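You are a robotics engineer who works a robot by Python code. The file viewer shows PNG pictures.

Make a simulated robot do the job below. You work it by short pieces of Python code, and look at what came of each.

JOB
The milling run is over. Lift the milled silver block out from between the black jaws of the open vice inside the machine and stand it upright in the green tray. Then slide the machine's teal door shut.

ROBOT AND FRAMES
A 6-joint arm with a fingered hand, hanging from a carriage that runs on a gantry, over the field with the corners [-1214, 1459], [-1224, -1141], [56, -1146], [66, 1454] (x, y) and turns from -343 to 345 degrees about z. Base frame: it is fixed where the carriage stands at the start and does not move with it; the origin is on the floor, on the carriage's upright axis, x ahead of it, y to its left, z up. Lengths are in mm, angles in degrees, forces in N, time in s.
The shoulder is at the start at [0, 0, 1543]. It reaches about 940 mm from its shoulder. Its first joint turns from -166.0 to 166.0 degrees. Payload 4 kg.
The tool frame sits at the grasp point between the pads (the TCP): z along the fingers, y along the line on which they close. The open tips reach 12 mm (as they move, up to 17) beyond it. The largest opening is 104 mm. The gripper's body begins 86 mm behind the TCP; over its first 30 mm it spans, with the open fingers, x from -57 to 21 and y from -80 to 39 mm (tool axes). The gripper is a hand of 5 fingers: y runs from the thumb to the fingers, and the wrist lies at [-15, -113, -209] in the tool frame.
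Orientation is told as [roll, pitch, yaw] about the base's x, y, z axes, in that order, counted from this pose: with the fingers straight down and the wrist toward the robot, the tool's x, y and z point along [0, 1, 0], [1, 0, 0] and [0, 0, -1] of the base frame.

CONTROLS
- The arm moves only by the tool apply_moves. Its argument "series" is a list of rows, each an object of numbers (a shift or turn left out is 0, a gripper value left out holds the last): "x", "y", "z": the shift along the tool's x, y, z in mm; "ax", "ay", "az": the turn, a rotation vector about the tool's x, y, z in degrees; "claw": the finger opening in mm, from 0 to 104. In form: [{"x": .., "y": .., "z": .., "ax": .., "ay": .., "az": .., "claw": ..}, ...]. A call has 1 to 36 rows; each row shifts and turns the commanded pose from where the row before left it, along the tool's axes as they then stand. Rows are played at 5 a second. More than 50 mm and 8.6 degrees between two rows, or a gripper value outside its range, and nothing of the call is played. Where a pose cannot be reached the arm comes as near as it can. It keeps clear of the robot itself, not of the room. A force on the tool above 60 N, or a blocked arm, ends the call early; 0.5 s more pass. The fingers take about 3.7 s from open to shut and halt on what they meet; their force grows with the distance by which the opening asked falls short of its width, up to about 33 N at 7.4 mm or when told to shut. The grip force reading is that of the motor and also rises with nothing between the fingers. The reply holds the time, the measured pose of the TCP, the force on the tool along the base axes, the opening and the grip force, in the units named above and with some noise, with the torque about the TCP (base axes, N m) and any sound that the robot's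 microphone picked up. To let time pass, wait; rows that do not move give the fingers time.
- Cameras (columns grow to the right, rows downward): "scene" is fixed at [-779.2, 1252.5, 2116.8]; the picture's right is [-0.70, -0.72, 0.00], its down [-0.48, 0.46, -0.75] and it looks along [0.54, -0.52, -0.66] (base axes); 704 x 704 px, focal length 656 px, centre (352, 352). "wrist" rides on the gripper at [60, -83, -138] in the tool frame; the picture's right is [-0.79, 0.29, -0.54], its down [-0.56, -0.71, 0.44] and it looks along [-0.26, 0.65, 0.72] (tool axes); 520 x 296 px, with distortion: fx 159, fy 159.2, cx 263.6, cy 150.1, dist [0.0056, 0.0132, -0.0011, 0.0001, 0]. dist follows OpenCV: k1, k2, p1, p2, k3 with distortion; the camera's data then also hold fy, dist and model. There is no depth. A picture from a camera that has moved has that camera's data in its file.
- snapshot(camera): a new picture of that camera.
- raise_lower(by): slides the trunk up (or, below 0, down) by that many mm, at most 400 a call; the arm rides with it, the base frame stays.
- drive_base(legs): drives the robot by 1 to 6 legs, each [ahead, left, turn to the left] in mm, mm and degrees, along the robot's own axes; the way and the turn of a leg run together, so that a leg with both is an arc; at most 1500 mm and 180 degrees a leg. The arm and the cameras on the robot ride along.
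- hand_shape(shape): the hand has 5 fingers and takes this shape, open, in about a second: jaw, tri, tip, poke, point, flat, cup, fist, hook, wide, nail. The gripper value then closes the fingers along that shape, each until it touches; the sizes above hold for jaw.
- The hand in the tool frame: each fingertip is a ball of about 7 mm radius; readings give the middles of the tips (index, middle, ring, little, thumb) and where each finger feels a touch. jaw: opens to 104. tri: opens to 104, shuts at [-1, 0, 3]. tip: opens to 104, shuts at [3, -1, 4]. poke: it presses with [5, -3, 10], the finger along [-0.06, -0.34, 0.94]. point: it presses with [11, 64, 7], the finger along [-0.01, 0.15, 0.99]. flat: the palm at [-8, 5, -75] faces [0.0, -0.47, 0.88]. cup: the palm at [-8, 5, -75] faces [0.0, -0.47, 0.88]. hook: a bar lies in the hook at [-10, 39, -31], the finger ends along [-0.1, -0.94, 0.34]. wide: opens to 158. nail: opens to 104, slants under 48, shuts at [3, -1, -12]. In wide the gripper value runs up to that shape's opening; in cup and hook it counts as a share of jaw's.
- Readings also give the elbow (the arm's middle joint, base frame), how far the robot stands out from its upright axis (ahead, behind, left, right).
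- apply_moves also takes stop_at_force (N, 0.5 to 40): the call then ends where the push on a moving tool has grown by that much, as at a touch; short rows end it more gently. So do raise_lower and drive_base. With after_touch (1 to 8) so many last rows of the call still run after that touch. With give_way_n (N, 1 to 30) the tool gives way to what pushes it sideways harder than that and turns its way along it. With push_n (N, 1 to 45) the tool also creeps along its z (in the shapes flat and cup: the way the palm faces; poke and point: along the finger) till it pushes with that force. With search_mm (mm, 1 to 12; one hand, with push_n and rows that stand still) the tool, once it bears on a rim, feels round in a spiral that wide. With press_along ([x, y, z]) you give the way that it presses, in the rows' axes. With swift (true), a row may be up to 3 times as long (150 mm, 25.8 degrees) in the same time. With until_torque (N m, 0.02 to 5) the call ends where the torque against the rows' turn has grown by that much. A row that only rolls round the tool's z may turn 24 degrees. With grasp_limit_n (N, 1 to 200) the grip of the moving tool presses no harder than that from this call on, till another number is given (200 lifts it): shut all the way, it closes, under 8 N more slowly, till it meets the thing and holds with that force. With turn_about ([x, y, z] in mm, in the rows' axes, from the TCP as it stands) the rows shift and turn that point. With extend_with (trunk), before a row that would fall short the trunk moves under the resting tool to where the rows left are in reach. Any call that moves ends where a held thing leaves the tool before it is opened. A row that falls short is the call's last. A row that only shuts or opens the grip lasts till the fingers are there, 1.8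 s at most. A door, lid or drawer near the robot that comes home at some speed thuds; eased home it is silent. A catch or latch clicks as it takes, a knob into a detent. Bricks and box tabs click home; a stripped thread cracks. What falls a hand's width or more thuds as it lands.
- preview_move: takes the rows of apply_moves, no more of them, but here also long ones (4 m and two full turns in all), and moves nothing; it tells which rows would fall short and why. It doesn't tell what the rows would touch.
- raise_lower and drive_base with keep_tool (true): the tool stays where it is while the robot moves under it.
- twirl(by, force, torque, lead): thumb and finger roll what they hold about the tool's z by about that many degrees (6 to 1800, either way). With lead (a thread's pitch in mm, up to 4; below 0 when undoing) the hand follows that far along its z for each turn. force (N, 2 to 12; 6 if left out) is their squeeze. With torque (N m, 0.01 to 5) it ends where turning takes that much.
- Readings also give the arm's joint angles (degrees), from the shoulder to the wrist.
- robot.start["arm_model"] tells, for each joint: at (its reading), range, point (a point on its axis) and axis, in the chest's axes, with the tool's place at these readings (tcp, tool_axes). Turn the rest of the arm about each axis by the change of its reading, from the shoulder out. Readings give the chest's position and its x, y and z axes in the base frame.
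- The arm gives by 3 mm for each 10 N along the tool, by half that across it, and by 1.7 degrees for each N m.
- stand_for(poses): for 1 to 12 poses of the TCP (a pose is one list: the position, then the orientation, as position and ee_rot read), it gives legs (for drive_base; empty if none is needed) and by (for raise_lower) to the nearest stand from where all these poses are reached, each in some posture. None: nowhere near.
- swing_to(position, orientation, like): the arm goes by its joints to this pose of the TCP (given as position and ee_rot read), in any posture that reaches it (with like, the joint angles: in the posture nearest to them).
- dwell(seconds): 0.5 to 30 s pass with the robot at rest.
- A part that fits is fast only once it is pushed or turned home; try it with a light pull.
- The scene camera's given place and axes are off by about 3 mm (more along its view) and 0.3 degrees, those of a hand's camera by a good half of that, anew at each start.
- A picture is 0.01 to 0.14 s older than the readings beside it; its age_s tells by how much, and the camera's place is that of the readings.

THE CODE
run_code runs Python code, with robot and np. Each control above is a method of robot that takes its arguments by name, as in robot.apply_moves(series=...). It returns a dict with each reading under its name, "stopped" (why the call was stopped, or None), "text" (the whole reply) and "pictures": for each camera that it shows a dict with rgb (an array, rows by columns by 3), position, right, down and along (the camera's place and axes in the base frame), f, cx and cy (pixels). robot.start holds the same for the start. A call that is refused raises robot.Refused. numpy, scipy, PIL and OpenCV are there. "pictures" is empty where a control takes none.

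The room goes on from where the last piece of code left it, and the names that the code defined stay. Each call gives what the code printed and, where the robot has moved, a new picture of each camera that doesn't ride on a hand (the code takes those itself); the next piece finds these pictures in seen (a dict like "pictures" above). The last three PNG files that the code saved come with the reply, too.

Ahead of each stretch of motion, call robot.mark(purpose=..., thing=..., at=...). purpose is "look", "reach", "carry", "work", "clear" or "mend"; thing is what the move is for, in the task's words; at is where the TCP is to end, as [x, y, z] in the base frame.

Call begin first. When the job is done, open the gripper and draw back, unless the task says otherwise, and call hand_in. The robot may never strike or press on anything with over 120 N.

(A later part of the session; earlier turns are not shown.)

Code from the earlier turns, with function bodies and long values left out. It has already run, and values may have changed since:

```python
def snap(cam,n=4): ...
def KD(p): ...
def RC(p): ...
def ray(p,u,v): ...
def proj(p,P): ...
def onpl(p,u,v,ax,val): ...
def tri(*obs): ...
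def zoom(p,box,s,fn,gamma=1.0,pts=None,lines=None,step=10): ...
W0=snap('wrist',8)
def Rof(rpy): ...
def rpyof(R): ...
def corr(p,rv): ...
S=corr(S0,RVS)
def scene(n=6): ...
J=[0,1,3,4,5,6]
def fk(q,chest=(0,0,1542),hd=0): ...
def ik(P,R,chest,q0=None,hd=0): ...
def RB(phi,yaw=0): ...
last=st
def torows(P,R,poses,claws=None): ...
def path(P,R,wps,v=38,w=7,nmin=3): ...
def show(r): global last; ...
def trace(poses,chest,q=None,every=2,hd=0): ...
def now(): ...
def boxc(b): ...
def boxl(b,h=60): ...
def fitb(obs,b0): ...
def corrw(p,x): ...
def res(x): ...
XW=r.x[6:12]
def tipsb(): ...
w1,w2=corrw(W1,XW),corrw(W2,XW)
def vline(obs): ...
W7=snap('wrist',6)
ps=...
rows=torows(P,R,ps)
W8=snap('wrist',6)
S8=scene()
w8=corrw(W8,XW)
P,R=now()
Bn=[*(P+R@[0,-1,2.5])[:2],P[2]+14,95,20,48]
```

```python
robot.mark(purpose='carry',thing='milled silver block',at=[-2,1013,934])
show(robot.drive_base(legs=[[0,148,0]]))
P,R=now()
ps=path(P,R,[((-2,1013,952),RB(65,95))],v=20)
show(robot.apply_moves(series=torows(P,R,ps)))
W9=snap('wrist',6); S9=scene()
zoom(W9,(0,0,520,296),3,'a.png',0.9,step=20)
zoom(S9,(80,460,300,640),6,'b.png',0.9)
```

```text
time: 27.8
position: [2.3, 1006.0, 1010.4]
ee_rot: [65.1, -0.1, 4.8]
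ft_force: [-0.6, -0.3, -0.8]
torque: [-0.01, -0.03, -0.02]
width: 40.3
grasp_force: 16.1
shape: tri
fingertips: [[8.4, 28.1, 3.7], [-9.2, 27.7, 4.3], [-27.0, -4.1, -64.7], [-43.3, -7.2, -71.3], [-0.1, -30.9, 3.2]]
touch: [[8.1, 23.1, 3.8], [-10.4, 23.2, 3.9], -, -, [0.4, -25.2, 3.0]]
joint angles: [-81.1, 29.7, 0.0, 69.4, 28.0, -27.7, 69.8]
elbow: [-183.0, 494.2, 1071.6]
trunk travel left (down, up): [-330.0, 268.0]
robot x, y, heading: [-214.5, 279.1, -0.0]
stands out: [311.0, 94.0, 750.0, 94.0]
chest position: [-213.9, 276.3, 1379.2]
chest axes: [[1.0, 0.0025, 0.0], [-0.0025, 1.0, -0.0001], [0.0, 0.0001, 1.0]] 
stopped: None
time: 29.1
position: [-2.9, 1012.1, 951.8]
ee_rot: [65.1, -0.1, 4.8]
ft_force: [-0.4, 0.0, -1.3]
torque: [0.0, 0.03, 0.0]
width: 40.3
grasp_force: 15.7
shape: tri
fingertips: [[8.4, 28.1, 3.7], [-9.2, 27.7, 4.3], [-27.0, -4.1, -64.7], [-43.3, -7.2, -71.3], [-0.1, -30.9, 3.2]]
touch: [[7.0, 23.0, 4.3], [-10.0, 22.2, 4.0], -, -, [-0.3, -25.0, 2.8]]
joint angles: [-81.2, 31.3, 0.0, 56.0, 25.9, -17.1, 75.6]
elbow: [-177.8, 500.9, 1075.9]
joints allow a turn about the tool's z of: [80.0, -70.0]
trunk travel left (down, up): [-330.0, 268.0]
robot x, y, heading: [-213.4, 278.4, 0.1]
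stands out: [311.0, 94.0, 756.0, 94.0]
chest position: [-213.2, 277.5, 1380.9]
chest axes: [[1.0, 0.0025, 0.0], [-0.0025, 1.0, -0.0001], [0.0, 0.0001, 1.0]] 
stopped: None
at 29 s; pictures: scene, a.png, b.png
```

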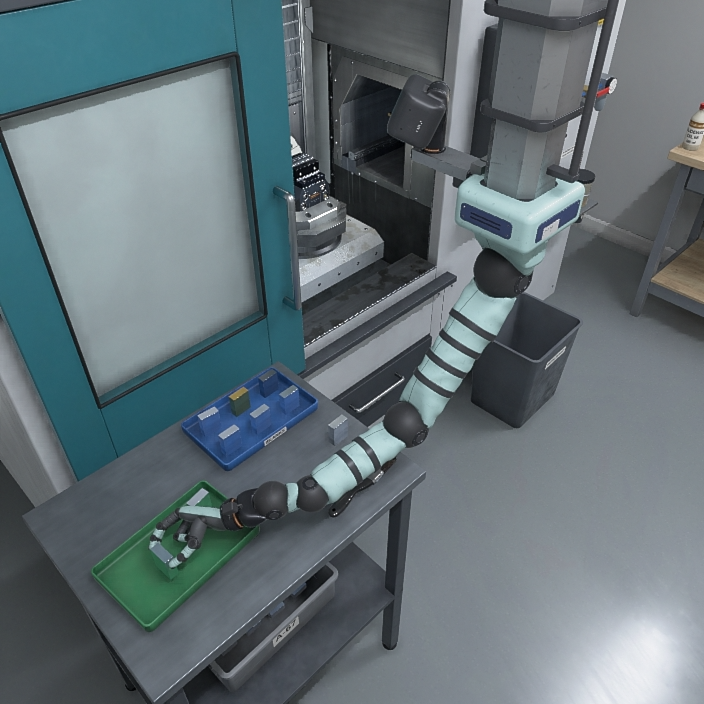

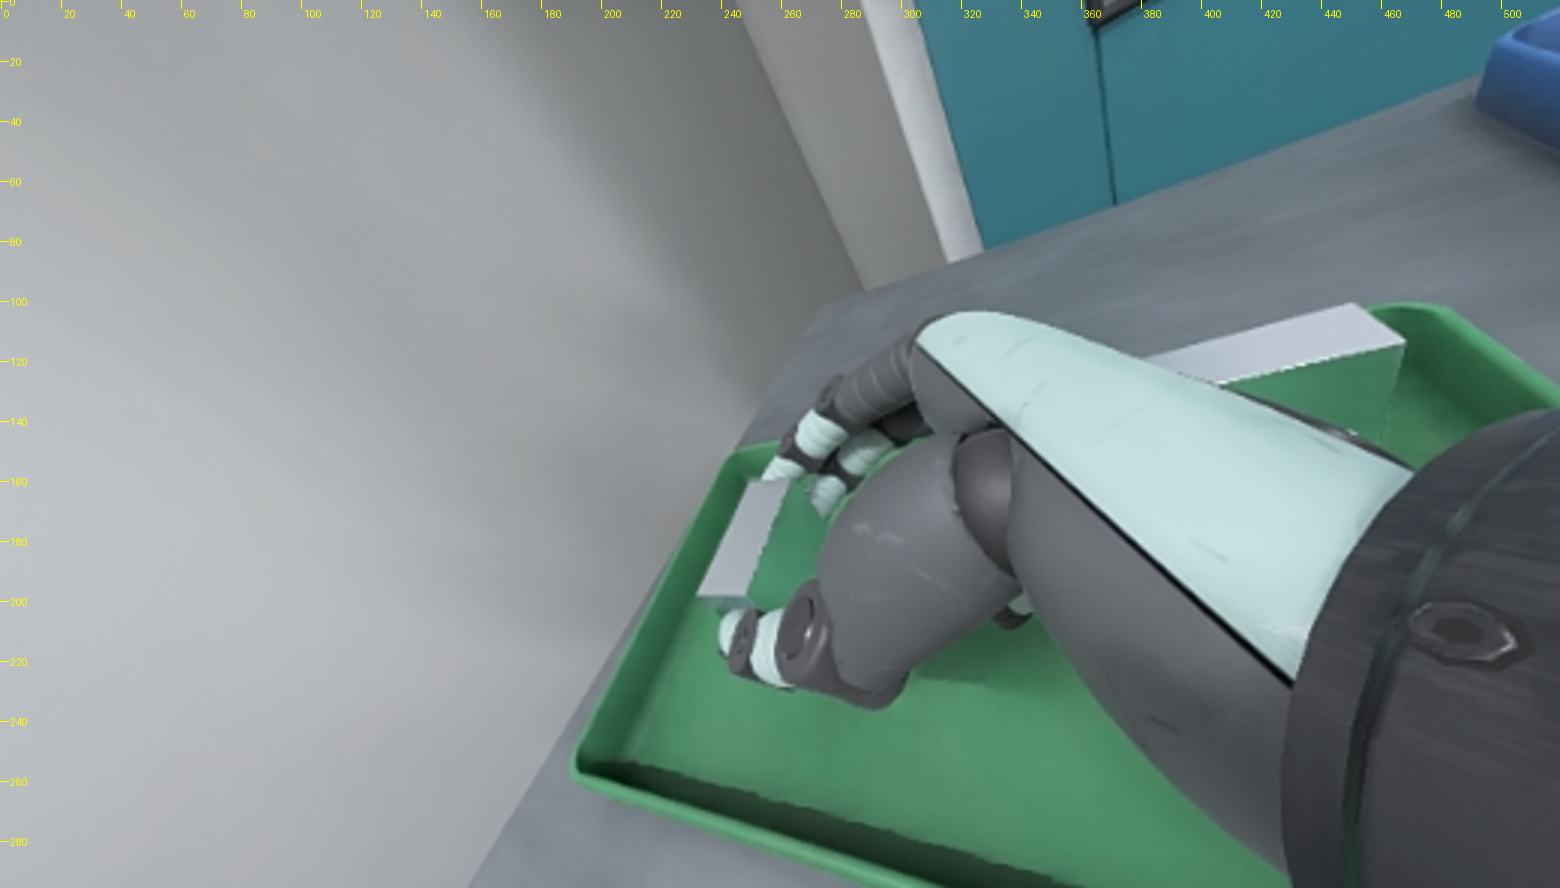

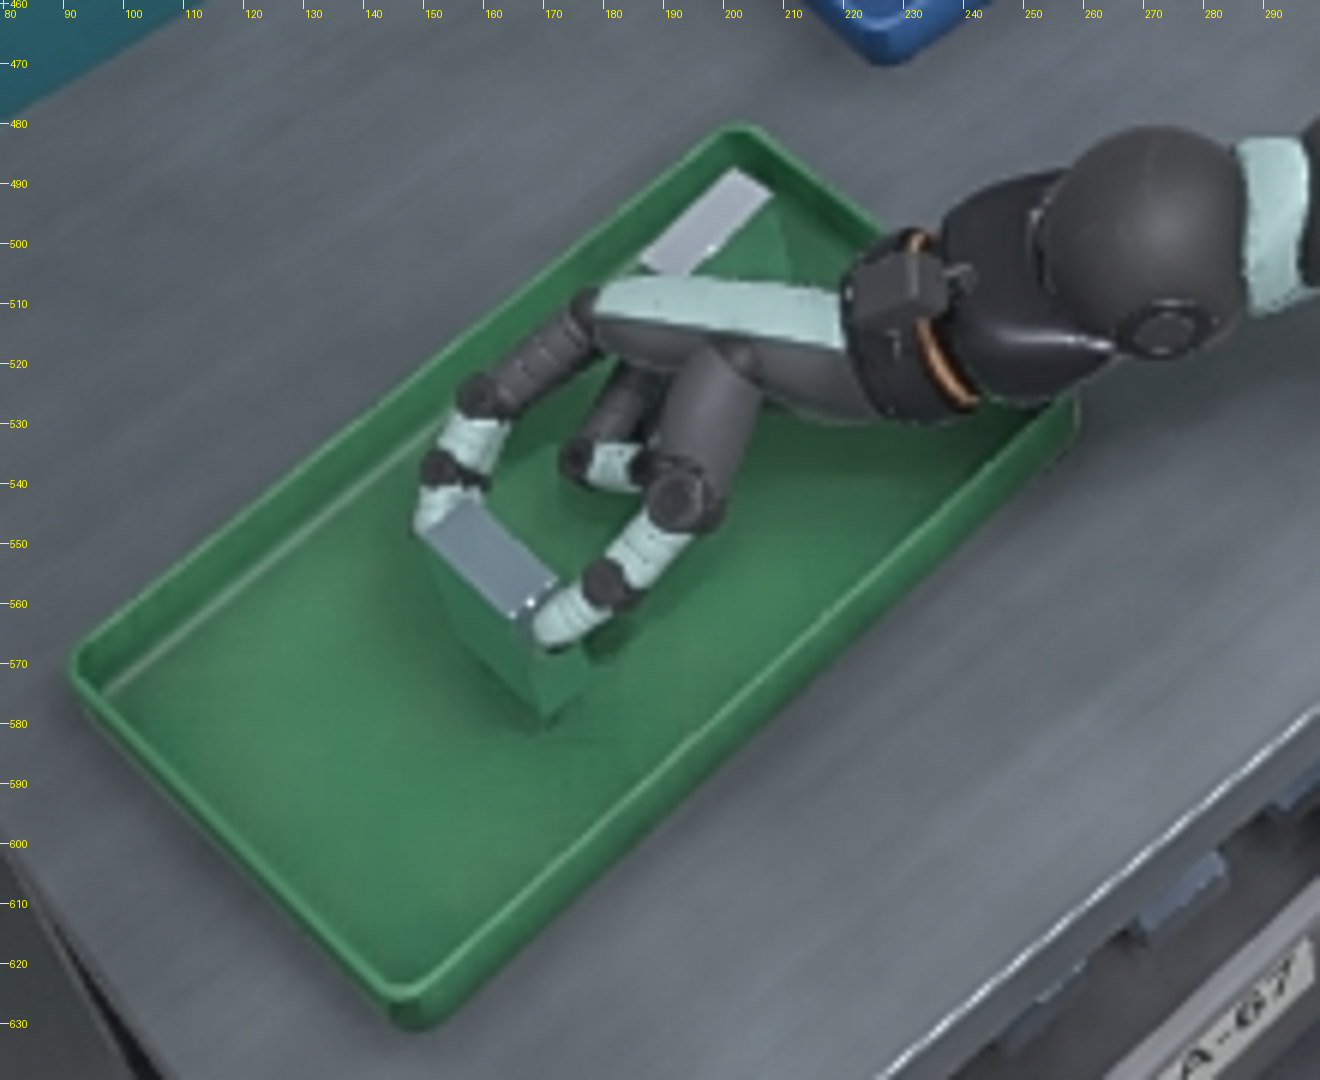

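```python
w9=corrw(W9,XW)
print('other block top',tri((S,208.2,491.8),(w9,468,113.3)),tri((S,202,487.3),(w9,451,100.5)))
P,R=now()
zs=np.cumsum([3,3,3]+[1.5]*16)
show(robot.apply_moves(series=torows(P,R,[(P-[0,0,z],R) for z in zs]),stop_at_force=2.5))
W10=snap('wrist',6); S10=scene()
zoom(W10,(200,120,330,250),9,'a.png',0.8)
zoom(S10,(130,490,250,610),9,'b.png',0.8)
```

```text
other block top (array([ 58.57, 860.57, 951.08]), array([2.72, 2.72])) (array([ 80.02, 862.62, 948.7 ]), array([2.51, 2.51]))
time: 32.0
position: [-2.9, 1014.0, 934.9]
ee_rot: [65.1, -0.1, 4.8]
ft_force: [-0.4, -0.1, 0.1]
torque: [-0.02, 0.03, 0.0]
width: 39.8
grasp_force: 15.9
shape: tri
fingertips: [[8.3, 27.0, 4.0], [-9.2, 27.7, 4.3], [-27.0, -4.1, -64.7], [-43.3, -7.2, -71.3], [-0.1, -30.9, 3.2]]
touch: [[7.8, 23.4, 4.6], [-9.8, 22.5, 4.0], -, -, [-0.2, -25.0, 2.5]]
joint angles: [-81.2, 32.0, 0.0, 51.5, 25.5, -13.8, 77.2]
elbow: [-179.4, 511.4, 1082.6]
joints allow a turn about the tool's z of: [80.0, -60.0]
trunk travel left (down, up): [-330.0, 268.0]
robot x, y, heading: [-213.4, 278.4, 0.1]
stands out: [311.0, 94.0, 756.0, 94.0]
chest position: [-213.2, 277.7, 1380.9]
chest axes: [[1.0, 0.0025, 0.0], [-0.0025, 1.0, 0.0001], [0.0, -0.0001, 1.0]]
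stopped in row 12: the force on the tool changed by as much as was asked; the commanded pose now lies on the row's line, as far along as the tool got 
stopped: stopped in row 12: the force on the tool changed by as much as was asked; the commanded pose now lies on the row's line, as far along as the tool got
at 32 s; pictures: scene, a.png, b.png
```

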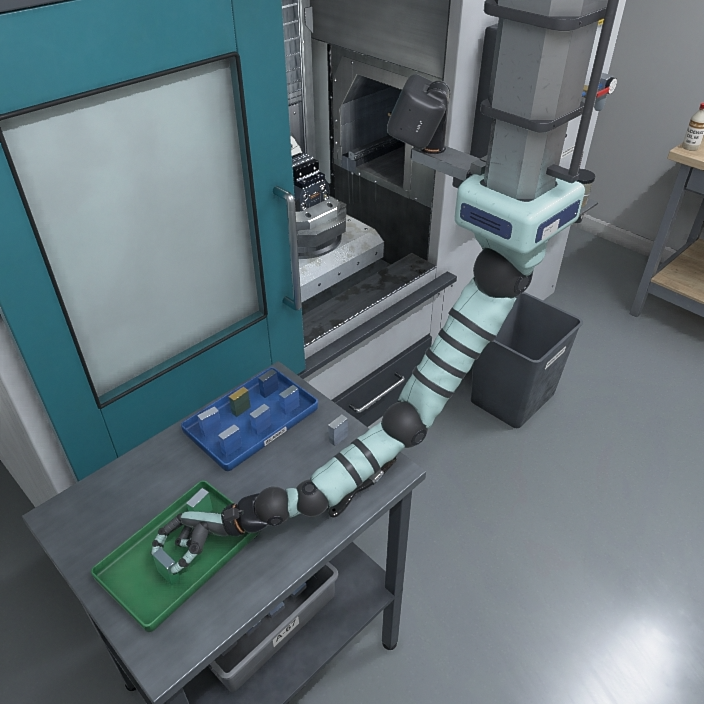

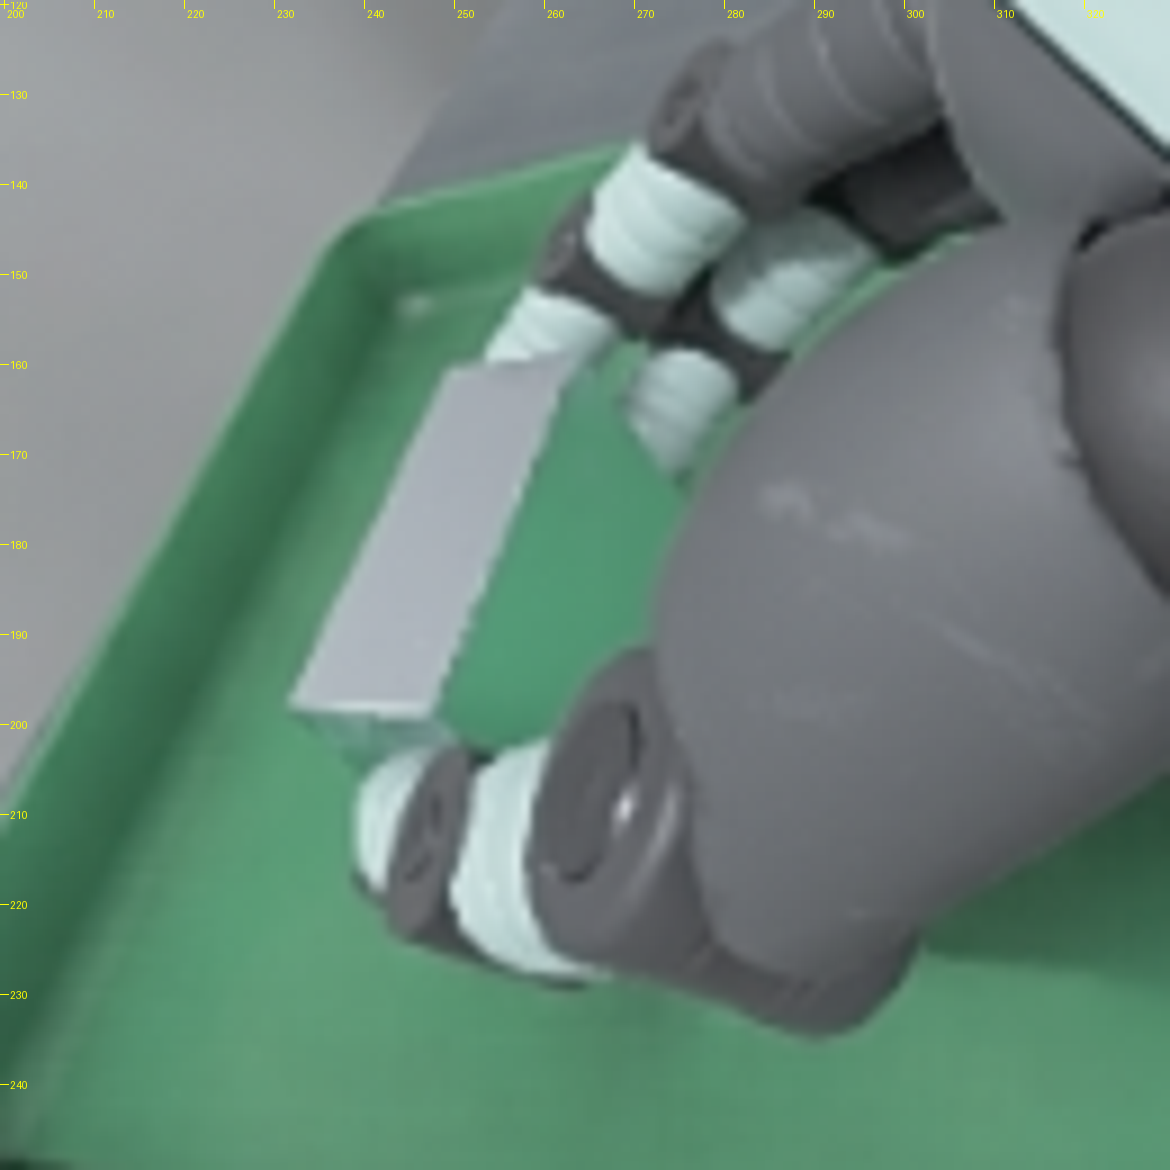

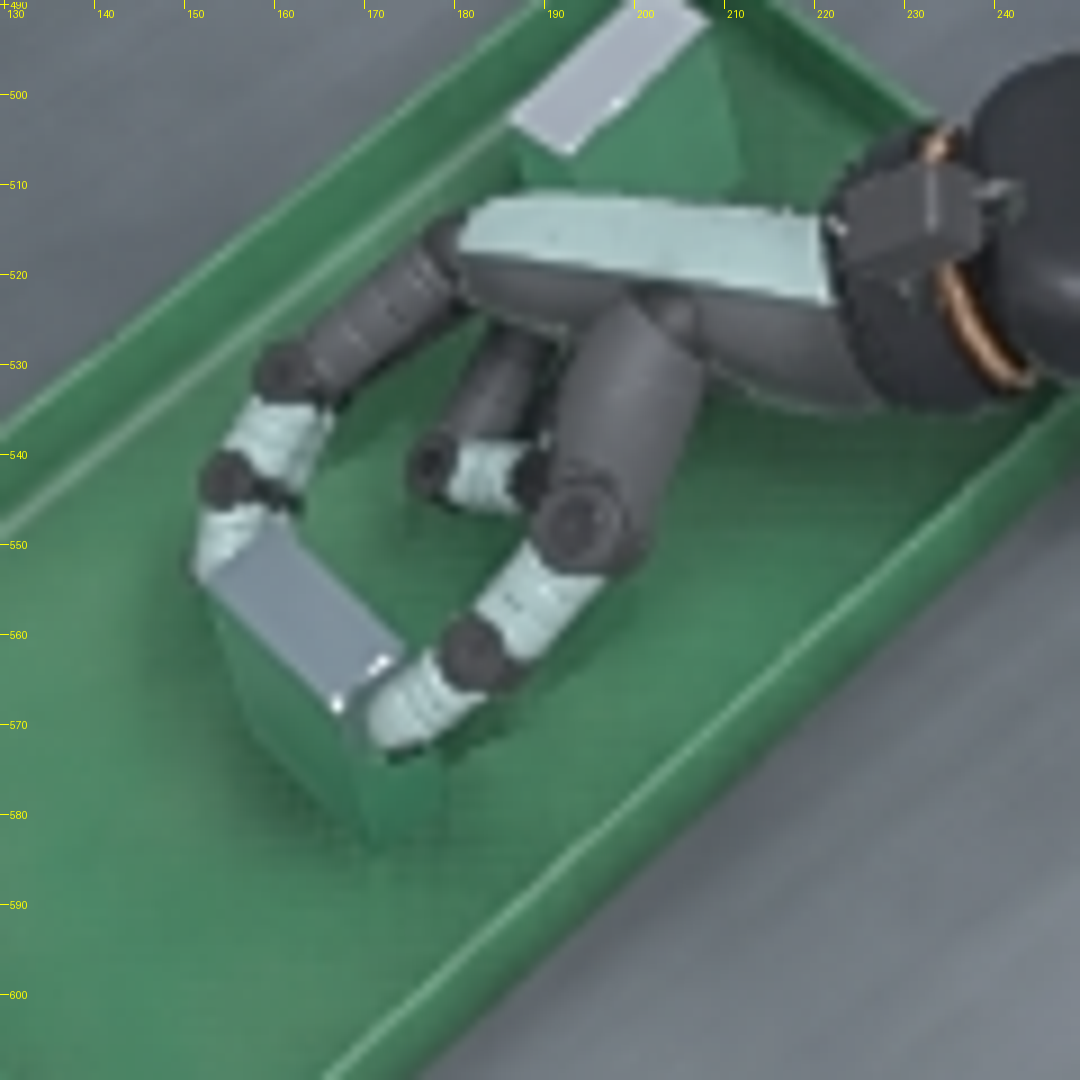

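```python
print('roots',[onpl(S,*q,0,430) for q in [(275,189.3),(284.7,299.7)]])
print('bar',[onpl(S,*q,1,331) for q in [(290.7,205),(296.7,298)]])
ch=last['chest position']
for z in (1180,1220,1260):
  for phi in (85,90):
    for yaw in (-5,0,5):
        a,ea=ik(np.array([378,333,z]),RB(phi,yaw),ch,[-10,10,0,110,60,-30,50]);b,eb=ik(np.array([375,-400,z]),RB(phi,yaw),ch,[50,50,0,45,-20,0,90])
        c,ec=ik(np.array([300,333,z]),RB(phi,yaw),ch,a)
        print(z,phi,yaw,'pre',c[J].round(),round(ec),'grasp',a[J].round(),round(ea),'end',b[J].round(),round(eb))
```

```text
roots [array([ 430.  ,  332.81, 1339.37]), array([430.  , 330.74, 994.08])]
bar [array([ 373.67,  331.  , 1316.85]), array([ 374.5 ,  331.  , 1029.59])]
1180 85 -5 pre [-41.  16. 117.  84.  -8.  45.] 21 grasp [-36.  26. 101.  83. -10.  51.] 0 end [ 56.  63.  22. -14.   0.  86.] 0
1180 85 0 pre [-42.  15. 120.  84. -11.  42.] 5 grasp [-34.  23. 105.  78. -15.  49.] 0 end [ 58.  68.  13. -21.   5.  84.] 7
1180 85 5 pre [-41.  12. 124.  81. -15.  41.] 0 grasp [-33.  20. 110.  73. -19.  49.] 0 end [ 60.  68.  13. -26.   3.  83.] 19
1180 90 -5 pre [-42.  15. 114.  84.  -4.  51.] 8 grasp [-36.  24.  99.  80.  -7.  57.] 0 end [ 56.  66.  12. -14.  11.  87.] 3
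1180 90 0 pre [-42.  13. 118.  82.  -7.  49.] 0 grasp [-34.  21. 104.  74. -11.  57.] 0 end [ 58.  67.  13. -20.   9.  86.] 12
1180 90 5 pre [-40.  10. 122.  77. -12.  50.] 0 grasp [-32.  18. 108.  69. -15.  57.] 0 end [ 60.  67.  13. -26.   8.  85.] 24
1220 85 -5 pre [-41.  19. 121.  84.  -8.  38.] 25 grasp [-36.  30. 104.  84. -11.  43.] 0 end [ 56.  61.  34. -14.  -9.  88.] 0
1220 85 0 pre [-41.  18. 125.  84. -12.  35.] 11 grasp [-35.  27. 109.  80. -16.  42.] 0 end [ 59.  67.  21. -21.  -2.  86.] 0
1220 85 5 pre [-41.  17. 129.  84. -17.  31.] 0 grasp [-33.  24. 114.  75. -21.  41.] 0 end [ 60.  71.  13. -27.   1.  84.] 11
1220 90 -5 pre [-42.  19. 119.  84.  -5.  43.] 11 grasp [-36.  28. 103.  81.  -8.  50.] 0 end [ 56.  62.  30. -14.  -1.  90.] 0
1220 90 0 pre [-42.  17. 123.  83.  -8.  40.] 0 grasp [-34.  24. 108.  76. -12.  49.] 0 end [ 58.  70.  13. -21.   7.  87.] 3
1220 90 5 pre [-40.  14. 127.  79. -14.  40.] 0 grasp [-33.  21. 112.  71. -17.  49.] 0 end [ 60.  70.  13. -27.   6.  87.] 15
1260 85 -5 pre [-41.  23. 124.  84.  -8.  31.] 30 grasp [-35.  33. 108.  84. -12.  37.] 6 end [ 56.  61.  40. -15. -15.  90.] 0
1260 85 0 pre [-40.  22. 128.  84. -13.  28.] 18 grasp [-35.  31. 112.  82. -17.  34.] 0 end [ 59.  66.  31. -22. -11.  90.] 0
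1260 85 5 pre [-40.  22. 132.  84. -18.  24.] 8 grasp [-33.  29. 116.  79. -23.  33.] 0 end [ 61.  75.  12. -28.  -1.  86.] 4
1260 90 -5 pre [-42.  23. 123.  84.  -5.  35.] 14 grasp [-36.  31. 107.  82.  -9.  43.] 0 end [ 56.  61.  38. -14.  -9.  92.] 0
1260 90 0 pre [-42.  22. 127.  84.  -9.  32.] 1 grasp [-34.  29. 111.  78. -14.  42.] 0 end [ 59.  66.  27. -22.  -3.  91.] 0
1260 90 5 pre [-40.  20. 131.  81. -15.  31.] 0 grasp [-33.  26. 115.  74. -19.  42.] 0 end [ 60.  73.  13. -28.   4.  88.] 7
at 32 s; pictures: none, as the robot has not moved
```

```python
P,R=now()
ps=path(P,R,[((-3,990,1005),RB(65,95)),((45,850,1085),RB(72,87)),((150,610,1160),RB(82,60)),((245,410,1205),RB(88,27)),((300,328,1220),RB(90,8))],v=38)
ps=[(P+[0,-2,6],R)]+ps
trace(ps,last['chest position'],every=1)
rows=[{'claw':50},{'claw':68}]+torows(P,R,ps,[None]*4+[104]*(len(ps)-4))
print(len(rows),robot.preview_move(series=rows)['text'])
print('min dist handle',min(np.linalg.norm((p+r@t)[:2]-[374,331]) for p,r in ps for t in ([0,60,4],[0,-60,4])))
print(robot.preview_move(series=torows(P,R,ps[::2]+[(np.array([300,328,1220.]),RB(90,8)),(np.array([379,331,1220.]),RB(90,3)),(np.array([376,-410,1220.]),RB(90,-8))]))['text'])
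```

```text
0 tcp [  -3. 1012.  941.] q [-81.  31.  54.  26. -15.  77.] e0.0 el [-179.  504. 1080.] j5 [-144.  743. 1021.] wr [-100.  807. 1015.] cam [ -77.  905. 1053.]
1 tcp [  -3. 1012.  948.] q [-81.  31.  56.  26. -17.  76.] e0.0 el [-180.  502. 1078.] j5 [-144.  742. 1027.] wr [-100.  806. 1023.] cam [ -77.  905. 1061.]
2 tcp [  -3. 1005.  974.] q [-81.  29.  64.  27. -22.  73.] e0.0 el [-181.  491. 1071.] j5 [-144.  736. 1045.] wr [ -99.  800. 1048.] cam [ -77.  898. 1086.]
3 tcp [  -3.  990. 1005.] q [-81.  27.  73.  28. -29.  69.] e0.0 el [-183.  478. 1062.] j5 [-146.  724. 1067.] wr [ -99.  785. 1079.] cam [ -77.  884. 1117.]
4 tcp [   1.  969. 1027.] q [-82.  24.  81.  31. -32.  67.] e0.0 el [-186.  462. 1052.] j5 [-151.  707. 1079.] wr [-101.  765. 1097.] cam [ -76.  862. 1137.]
5 tcp [  10.  939. 1046.] q [-81.  20.  89.  34. -34.  65.] e0.0 el [-188.  441. 1041.] j5 [-150.  682. 1088.] wr [ -98.  736. 1110.] cam [ -70.  831. 1153.]
6 tcp [  23.  905. 1063.] q [-80.  16.  97.  35. -36.  63.] e0.0 el [-188.  418. 1031.] j5 [-145.  654. 1096.] wr [ -91.  704. 1121.] cam [ -60.  797. 1167.]
7 tcp [  37.  870. 1077.] q [-78.  13. 104.  36. -38.  62.] e0.0 el [-188.  395. 1023.] j5 [-140.  625. 1102.] wr [ -83.  671. 1130.] cam [ -49.  761. 1178.]
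8 tcp [  50.  837. 1090.] q [-77.  10. 110.  38. -39.  61.] e0.0 el [-190.  376. 1017.] j5 [-138.  602. 1108.] wr [ -79.  643. 1138.] cam [ -42.  731. 1189.]
9 tcp [  63.  806. 1102.] q [-77.   8. 115.  43. -39.  58.] e0.0 el [-193.  362. 1013.] j5 [-142.  584. 1114.] wr [ -79.  618. 1145.] cam [ -36.  703. 1198.]
10 tcp [  76.  774. 1113.] q [-76.   6. 119.  47. -38.  55.] e0.0 el [-196.  349. 1010.] j5 [-143.  566. 1121.] wr [ -77.  595. 1151.] cam [ -30.  675. 1206.]
11 tcp [  90.  741. 1124.] q [-75.   4. 123.  51. -37.  53.] e0.0 el [-198.  337. 1008.] j5 [-143.  549. 1127.] wr [ -74.  572. 1157.] cam [ -22.  647. 1213.]
12 tcp [ 105.  709. 1133.] q [-74.   2. 127.  53. -37.  51.] e0.0 el [-200.  325. 1006.] j5 [-141.  531. 1132.] wr [ -70.  549. 1161.] cam [ -14.  620. 1220.]
13 tcp [ 120.  676. 1143.] q [-72.   0. 131.  55. -36.  50.] e0.0 el [-202.  314. 1005.] j5 [-137.  515. 1137.] wr [ -65.  527. 1166.] cam [  -5.  593. 1226.]
14 tcp [ 135.  643. 1151.] q [-70.  -1. 134.  57. -35.  50.] e0.0 el [-204.  304. 1004.] j5 [-132.  499. 1141.] wr [ -60.  506. 1170.] cam [   4.  567. 1233.]
15 tcp [ 150.  611. 1160.] q [-67.  -3. 136.  57. -35.  50.] e0.0 el [-206.  295. 1004.] j5 [-126.  484. 1145.] wr [ -53.  486. 1174.] cam [  14.  541. 1238.]
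16 tcp [ 164.  578. 1168.] q [-66.  -3. 138.  62. -33.  47.] e0.0 el [-205.  295. 1004.] j5 [-123.  477. 1152.] wr [ -49.  472. 1178.] cam [  22.  520. 1244.]
17 tcp [ 179.  545. 1176.] q [-64.  -3. 140.  65. -31.  44.] e0.0 el [-204.  296. 1004.] j5 [-117.  471. 1158.] wr [ -44.  460. 1183.] cam [  31.  500. 1250.]
18 tcp [ 194.  512. 1184.] q [-61.  -2. 141.  67. -29.  43.] e0.0 el [-201.  299. 1004.] j5 [-108.  465. 1164.] wr [ -36.  448. 1186.] cam [  41.  480. 1255.]
19 tcp [ 209.  479. 1191.] q [-57.  -1. 141.  69. -28.  42.] e0.0 el [-197.  303. 1004.] j5 [ -97.  460. 1168.] wr [ -26.  436. 1190.] cam [  53.  461. 1260.]
20 tcp [ 225.  447. 1198.] q [-54.   0. 141.  70. -26.  41.] e0.0 el [-191.  308. 1005.] j5 [ -82.  456. 1173.] wr [ -12.  426. 1193.] cam [  67.  442. 1265.]
21 tcp [ 242.  415. 1204.] q [-49.   2. 140.  71. -25.  41.] e0.0 el [-181.  315. 1006.] j5 [ -63.  453. 1176.] wr [   3.  417. 1197.] cam [  83.  425. 1269.]
22 tcp [ 260.  385. 1210.] q [-46.   5. 138.  72. -23.  40.] e0.0 el [-165.  327. 1009.] j5 [ -40.  456. 1181.] wr [  23.  414. 1200.] cam [ 103.  413. 1273.]
23 tcp [ 280.  356. 1215.] q [-42.   8. 134.  74. -20.  40.] e0.0 el [-146.  339. 1014.] j5 [ -12.  460. 1186.] wr [  48.  413. 1203.] cam [ 126.  402. 1277.]
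24 tcp [ 293.  337. 1218.] q [-40.  11. 131.  75. -18.  41.] e0.0 el [-131.  346. 1019.] j5 [   9.  462. 1188.] wr [  67.  412. 1204.] cam [ 143.  395. 1279.]
25 tcp [ 300.  328. 1220.] q [-38.  12. 129.  75. -17.  41.] e0.0 el [-123.  349. 1021.] j5 [  20.  463. 1190.] wr [  77.  411. 1205.] cam [ 152.  391. 1280.]
28 every row is in reach
fingertips at the last pose, as now bent (base frame): [[310.0, 302.0, 1229.0], [310.0, 301.0, 1211.0], [238.0, 322.0, 1194.0], [231.0, 324.0, 1178.0], [301.0, 358.0, 1220.0]]
min dist handle 81.7602647077901
every row is in reach
fingertips at the last pose, as now bent (base frame): [[381.0, -437.0, 1230.0], [381.0, -438.0, 1212.0], [317.0, -397.0, 1195.0], [311.0, -393.0, 1179.0], [388.0, -380.0, 1222.0]]
at 32 s; pictures: scene
```

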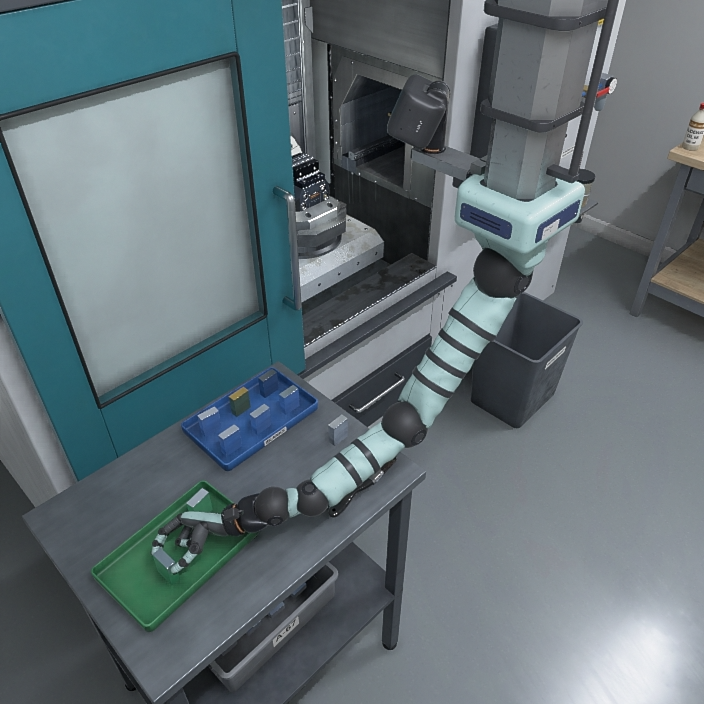

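```python
robot.mark(purpose='clear',thing='milled silver block',at=[-3,990,1005])
show(robot.apply_moves(series=[{'claw':50},{'claw':70}]))
W11=snap('wrist',4); S11=scene()
zoom(W11,(200,120,330,250),7,'a.png',0.8)
zoom(S11,(130,490,250,610),8,'b.png',0.8)
```

```text
time: 33.8
position: [-2.9, 1013.8, 935.0]
ee_rot: [65.1, -0.1, 4.8]
ft_force: [-1.2, -0.1, 0.8]
mean force: [0.09, 0.29, -0.12]
torque: [0.01, 0.01, -0.01]
width: 71.9
grasp_force: 0.0
shape: tri
fingertips: [[9.0, 42.4, 3.4], [-10.1, 42.5, 4.1], [-26.3, -7.2, -55.7], [-41.8, -9.0, -62.0], [0.5, -42.9, 3.2]]
joint angles: [-81.2, 32.0, 0.0, 51.6, 25.5, -13.8, 77.2]
elbow: [-179.4, 511.4, 1082.6]
joints allow a turn about the tool's z of: [80.0, -60.0]
trunk travel left (down, up): [-330.0, 268.0]
robot x, y, heading: [-213.4, 278.4, 0.1]
stands out: [311.0, 94.0, 757.0, 94.0]
chest position: [-213.2, 277.6, 1380.9]
chest axes: [[1.0, 0.0025, 0.0], [-0.0025, 1.0, 0.0], [0.0, 0.0, 1.0]] 
stopped: None
at 34 s; pictures: scene, a.png, b.png
```

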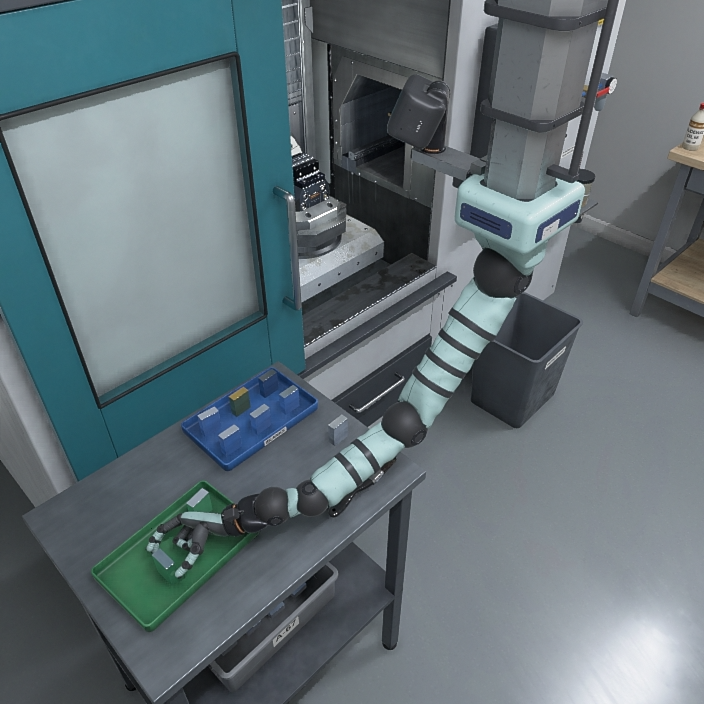

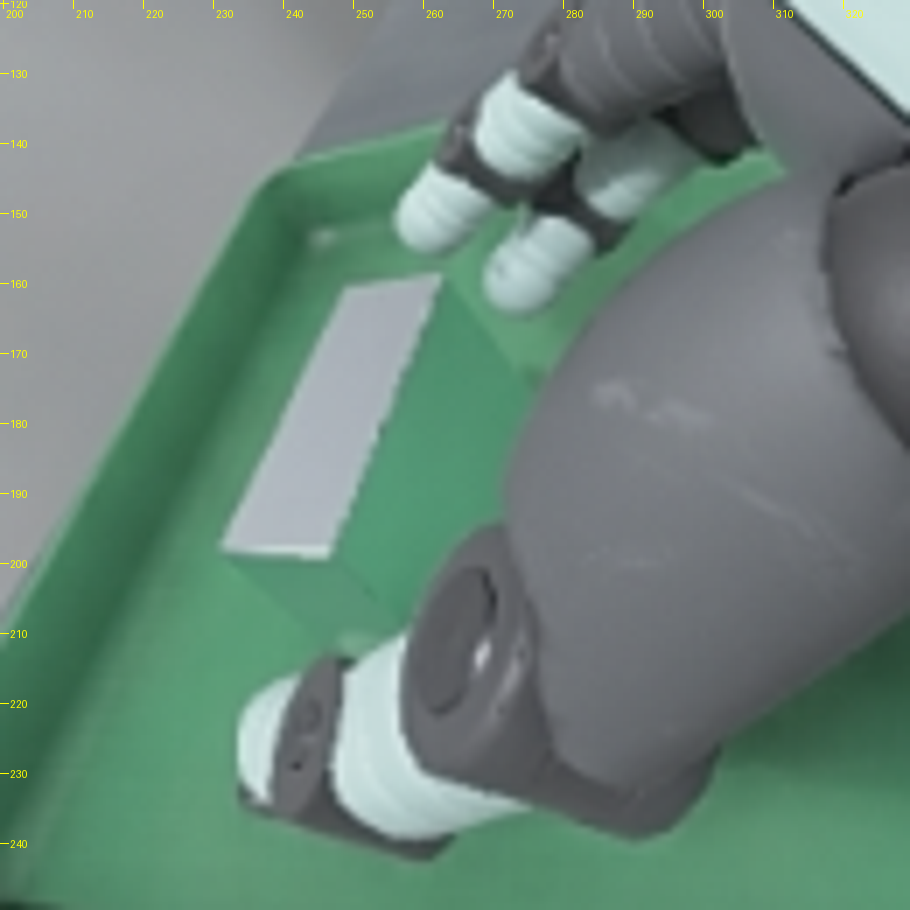

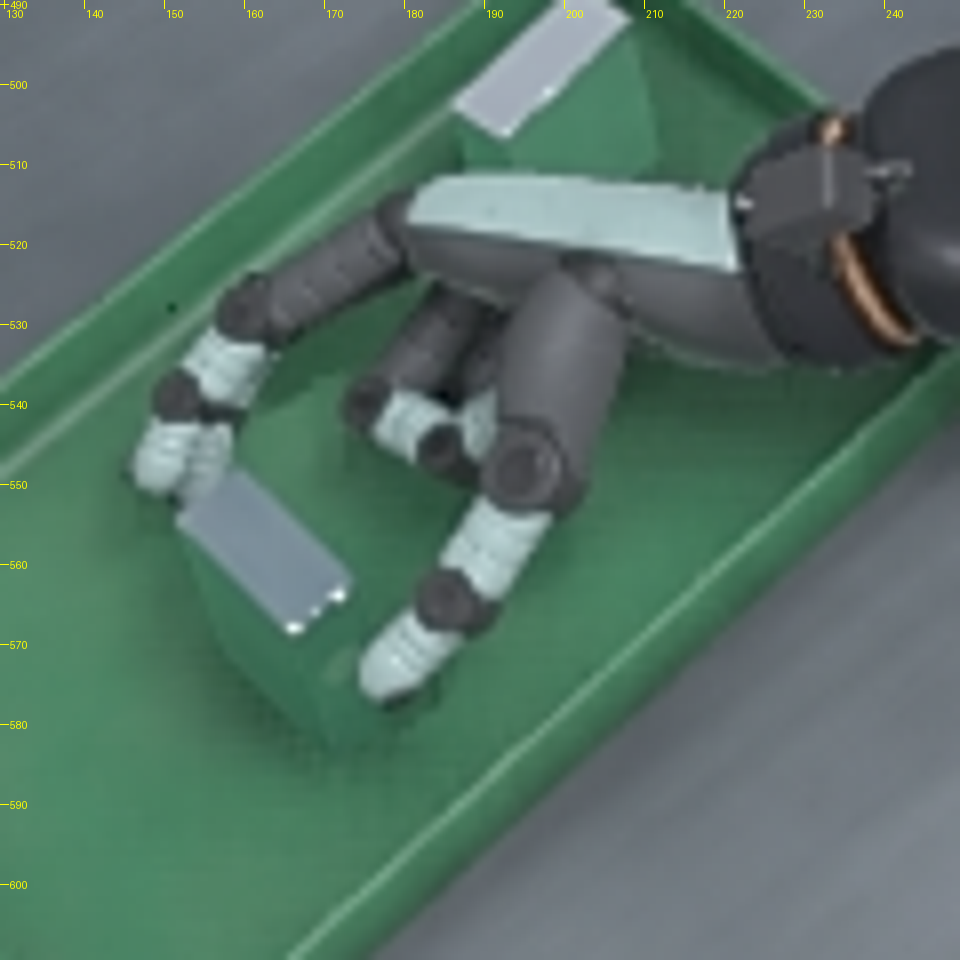

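```python
P,R=now()
robot.mark(purpose='reach',thing="handle of the machine's teal door",at=[379,331,1220])
show(robot.apply_moves(series=torows(P,R,ps,[None]*4+[104]*(len(ps)-4))))
W12=snap('wrist',6); S12=scene()
zoom(corrw(W12,XW),(0,0,520,296),3,'a.png',0.8,step=20,lines=[([374,331,994],[374,331,1339]),([374,331,994],[430,331,994]),([374,331,1339],[430,331,1339]),([430,275,900],[430,275,1400])])
zoom(S12,(250,170,400,330),7,'b.png',0.8,pts=tipsb())
```

```text
time: 39.5
position: [302.4, 326.1, 1221.1]
ee_rot: [89.8, 0.0, -82.1]
ft_force: [0.8, -0.1, 0.1]
torque: [0.01, -0.02, -0.01]
width: 102.6
grasp_force: 0.0
shape: tri
fingertips: [[10.7, 58.0, 3.2], [-10.0, 59.0, 2.9], [-26.5, -6.9, -54.5], [-41.8, -9.0, -62.0], [0.7, -59.2, 1.8]]
joint angles: [-37.7, 12.4, 0.0, 129.2, 75.2, -18.1, 40.6]
elbow: [-121.2, 347.2, 1019.3]
joints allow a turn about the tool's z of: [10.0, -180.0]
trunk travel left (down, up): [-330.0, 268.0]
robot x, y, heading: [-213.4, 278.4, 0.1]
stands out: [537.0, 99.0, 249.0, 99.0]
chest position: [-213.2, 277.5, 1380.9]
chest axes: [[1.0, 0.0025, -0.0001], [-0.0025, 1.0, -0.0001], [0.0001, 0.0001, 1.0]] 
stopped: None
at 39 s; pictures: scene, a.png, b.png
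```

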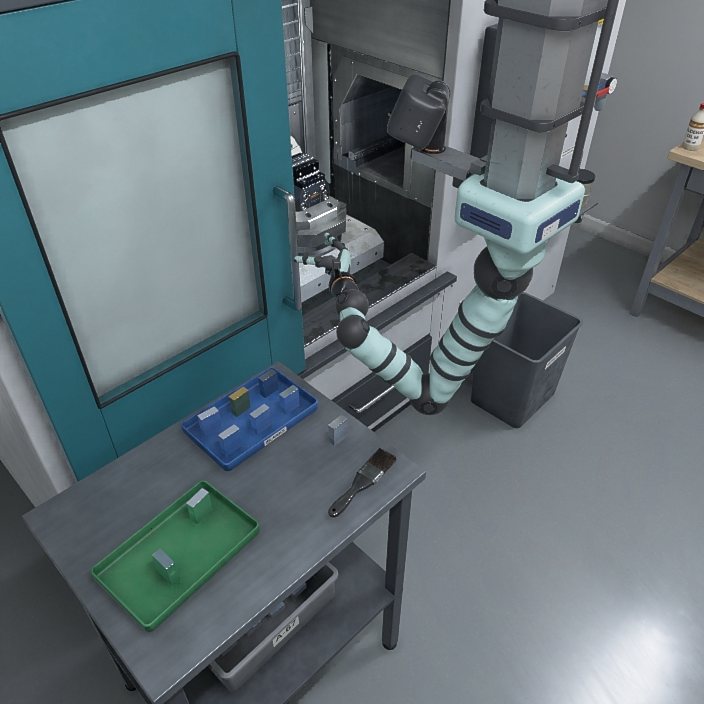

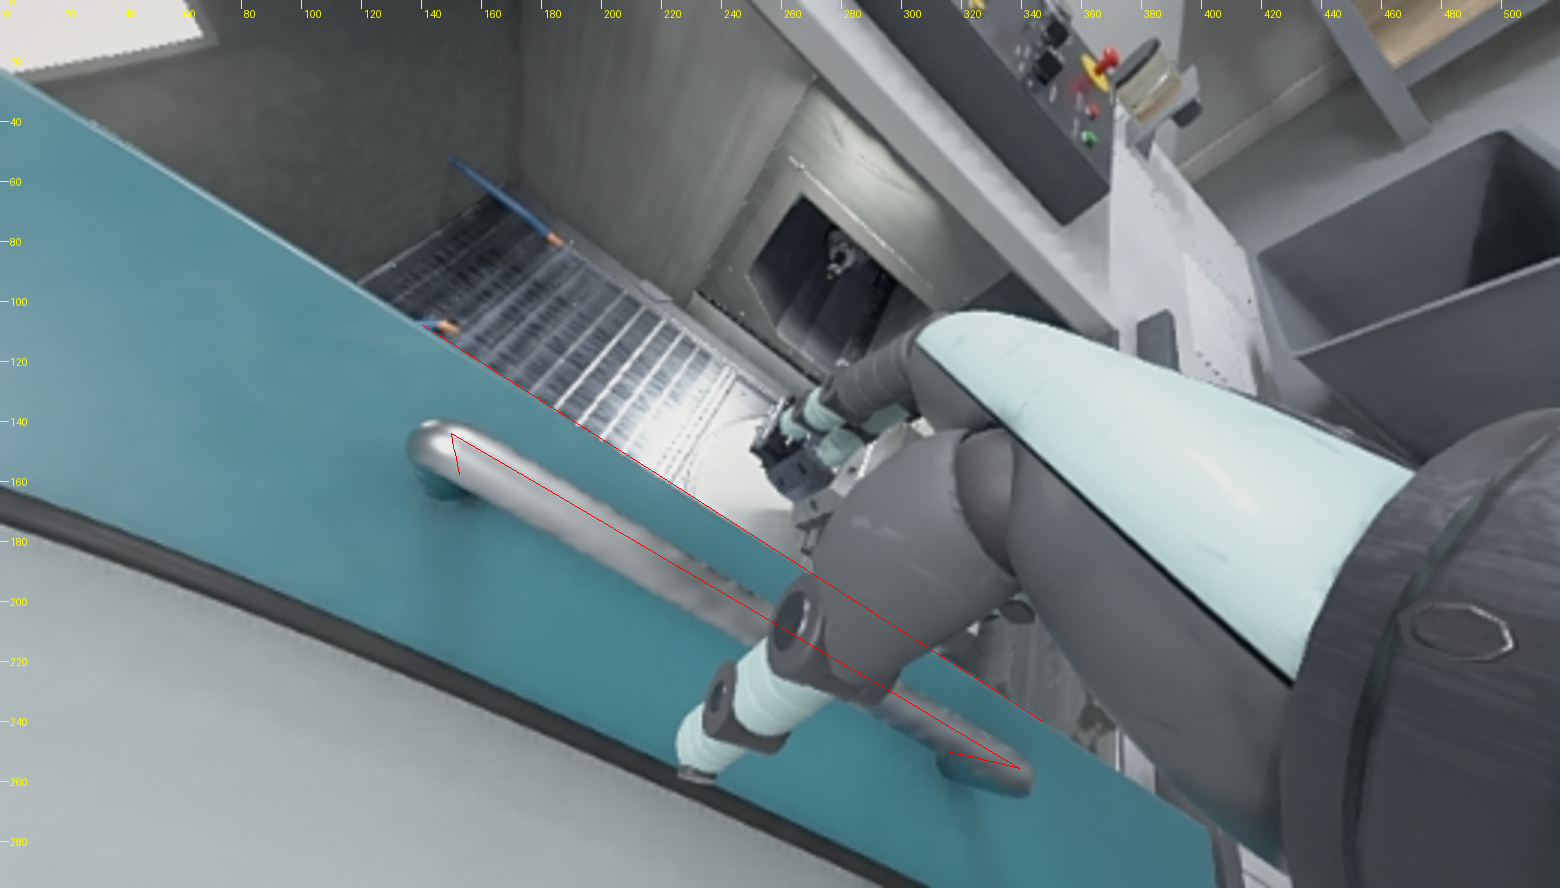

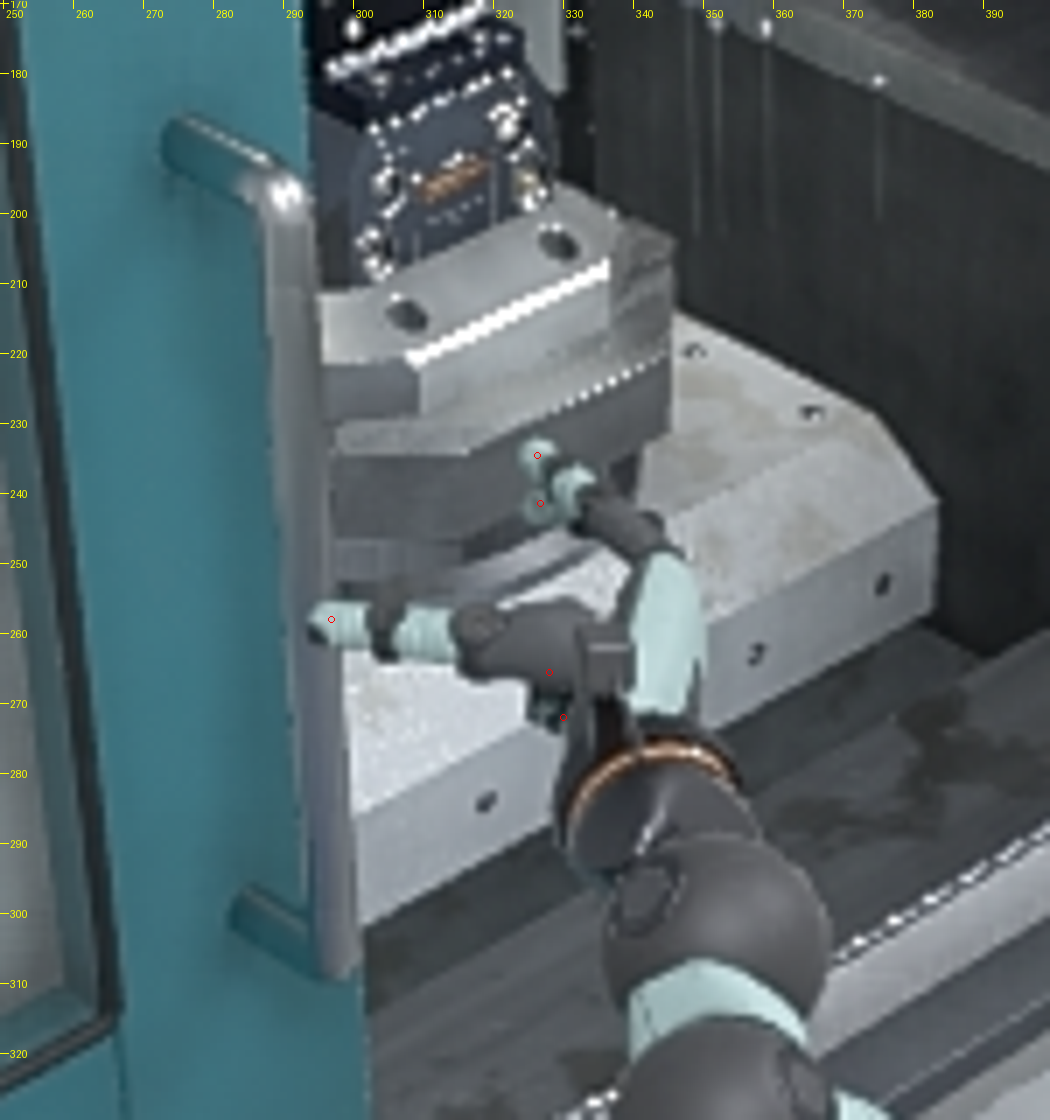

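```python
w12=corrw(W12,XW); w7=corrw(W7,XW)
print('bar',vline([(S,290.8,210),(S,296.5,295),(w12,200,177),(w12,170,161),(w12,320,247)]))
print('top bend',tri((S,290,197),(w12,145,148)))
print('root',tri((S,275,189.3),(w12,149,160)))
print('door edge',vline([(S,293,190),(corrw(W0,XW),180,110),(w12,200,146.3)]))
print('panel corner front',tri((S,478,222),(w12,369.5,63),(w7,422,95)))
print('panel corner back',tri((S,464,217),(w12,354,74.5)))
print('green button',tri((S,495.5,201),(w12,362.7,46)))
print('jamb outer',vline([(S,452,100),(w1,391,60),(w2,437,60),(w7,394,60),(w12,320,62)]))
print('rail end',tri((S,455.5,278),(w12,390.5,103)))
```

```text
bar (array([366.39, 337.5 ]), array([-0.04,  0.02,  0.44, -0.88,  0.46]))
top bend (array([ 370.92,  336.37, 1340.19]), array([2.45, 2.45]))
root (array([ 427.82,  335.7 , 1340.35]), array([1.22, 1.22]))
door edge (array([431.6 , 274.47]), array([ 0.48,  0.19, -0.59]))
panel corner front (array([ 381.88, -526.46,  912.9 ]), array([5.77, 3.64, 3.62]))
panel corner back (array([ 460.39, -546.69,  901.63]), array([1.67, 1.67]))
green button (array([ 377.68, -611.62,  971.82]), array([0.59, 0.59]))
jamb outer (array([ 468.15, -403.63]), array([ 5.68,  2.52, -1.55,  2.15, -8.28]))
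rail end (array([ 403.77, -461.4 ,  695.83]), array([1.37, 1.37]))
at 39 s; pictures: none, as the robot has not moved
```

```python
robot.mark(purpose='reach',thing="handle of the machine's teal door",at=[371,337,1222])
show(robot.hand_shape(shape='jaw'))
P,R=now()
ps=path(P,R,[((371,337,1222),RB(90,3))],v=16)
show(robot.apply_moves(series=torows(P,R,ps,[50]*len(ps))))
W13=snap('wrist',4)
zoom(corrw(W13,XW),(120,60,400,296),5,'a.png',0.8,step=20,lines=[([367,337,994],[367,337,1339])],pts=np.vstack([tipsb(),last['position']]))
```

```text
time: 40.4
position: [302.4, 326.6, 1221.0]
ee_rot: [89.8, 0.0, -82.0]
ft_force: [0.7, -0.7, -0.1]
torque: [0.0, -0.01, -0.04]
width: 103.0
grasp_force: 0.1
shape: jaw
fingertips: [[10.7, 58.0, 3.2], [-10.0, 59.0, 2.9], [-29.6, 50.7, 1.5], [-53.0, 46.0, -14.9], [0.7, -59.2, 1.8]]
joint angles: [-37.7, 12.4, 0.0, 129.2, 75.2, -18.1, 40.6]
elbow: [-121.2, 347.2, 1019.3]
trunk travel left (down, up): [-330.0, 268.0]
robot x, y, heading: [-213.4, 278.4, 0.1]
stands out: [537.0, 99.0, 250.0, 99.0]
chest position: [-213.2, 277.6, 1380.9]
chest axes: [[1.0, 0.0025, 0.0], [-0.0025, 1.0, 0.0], [0.0, 0.0, 1.0]] 
stopped: None
time: 42.3
position: [370.9, 339.2, 1221.9]
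ee_rot: [90.0, 0.0, -87.0]
ft_force: [0.2, 0.9, 0.0]
torque: [0.03, -0.02, 0.04]
width: 50.3
grasp_force: 0.0
shape: jaw
fingertips: [[8.0, 31.6, 3.8], [-10.1, 31.5, 4.8], [-28.2, 32.3, 0.1], [-50.0, 32.1, -12.3], [0.0, -32.5, 3.3]]
joint angles: [-34.3, 22.6, 0.0, 111.5, 74.1, -14.9, 47.9]
elbow: [-67.0, 377.3, 1045.3]
joints allow a turn about the tool's z of: [10.0, -200.0]
trunk travel left (down, up): [-330.0, 268.0]
robot x, y, heading: [-213.4, 278.4, 0.1]
stands out: [601.0, 99.0, 280.0, 99.0]
chest position: [-213.2, 277.6, 1380.9]
chest axes: [[1.0, 0.0025, -0.0001], [-0.0025, 1.0, -0.0001], [0.0001, 0.0001, 1.0]] 
stopped: None
at 42 s; pictures: scene, a.png
```

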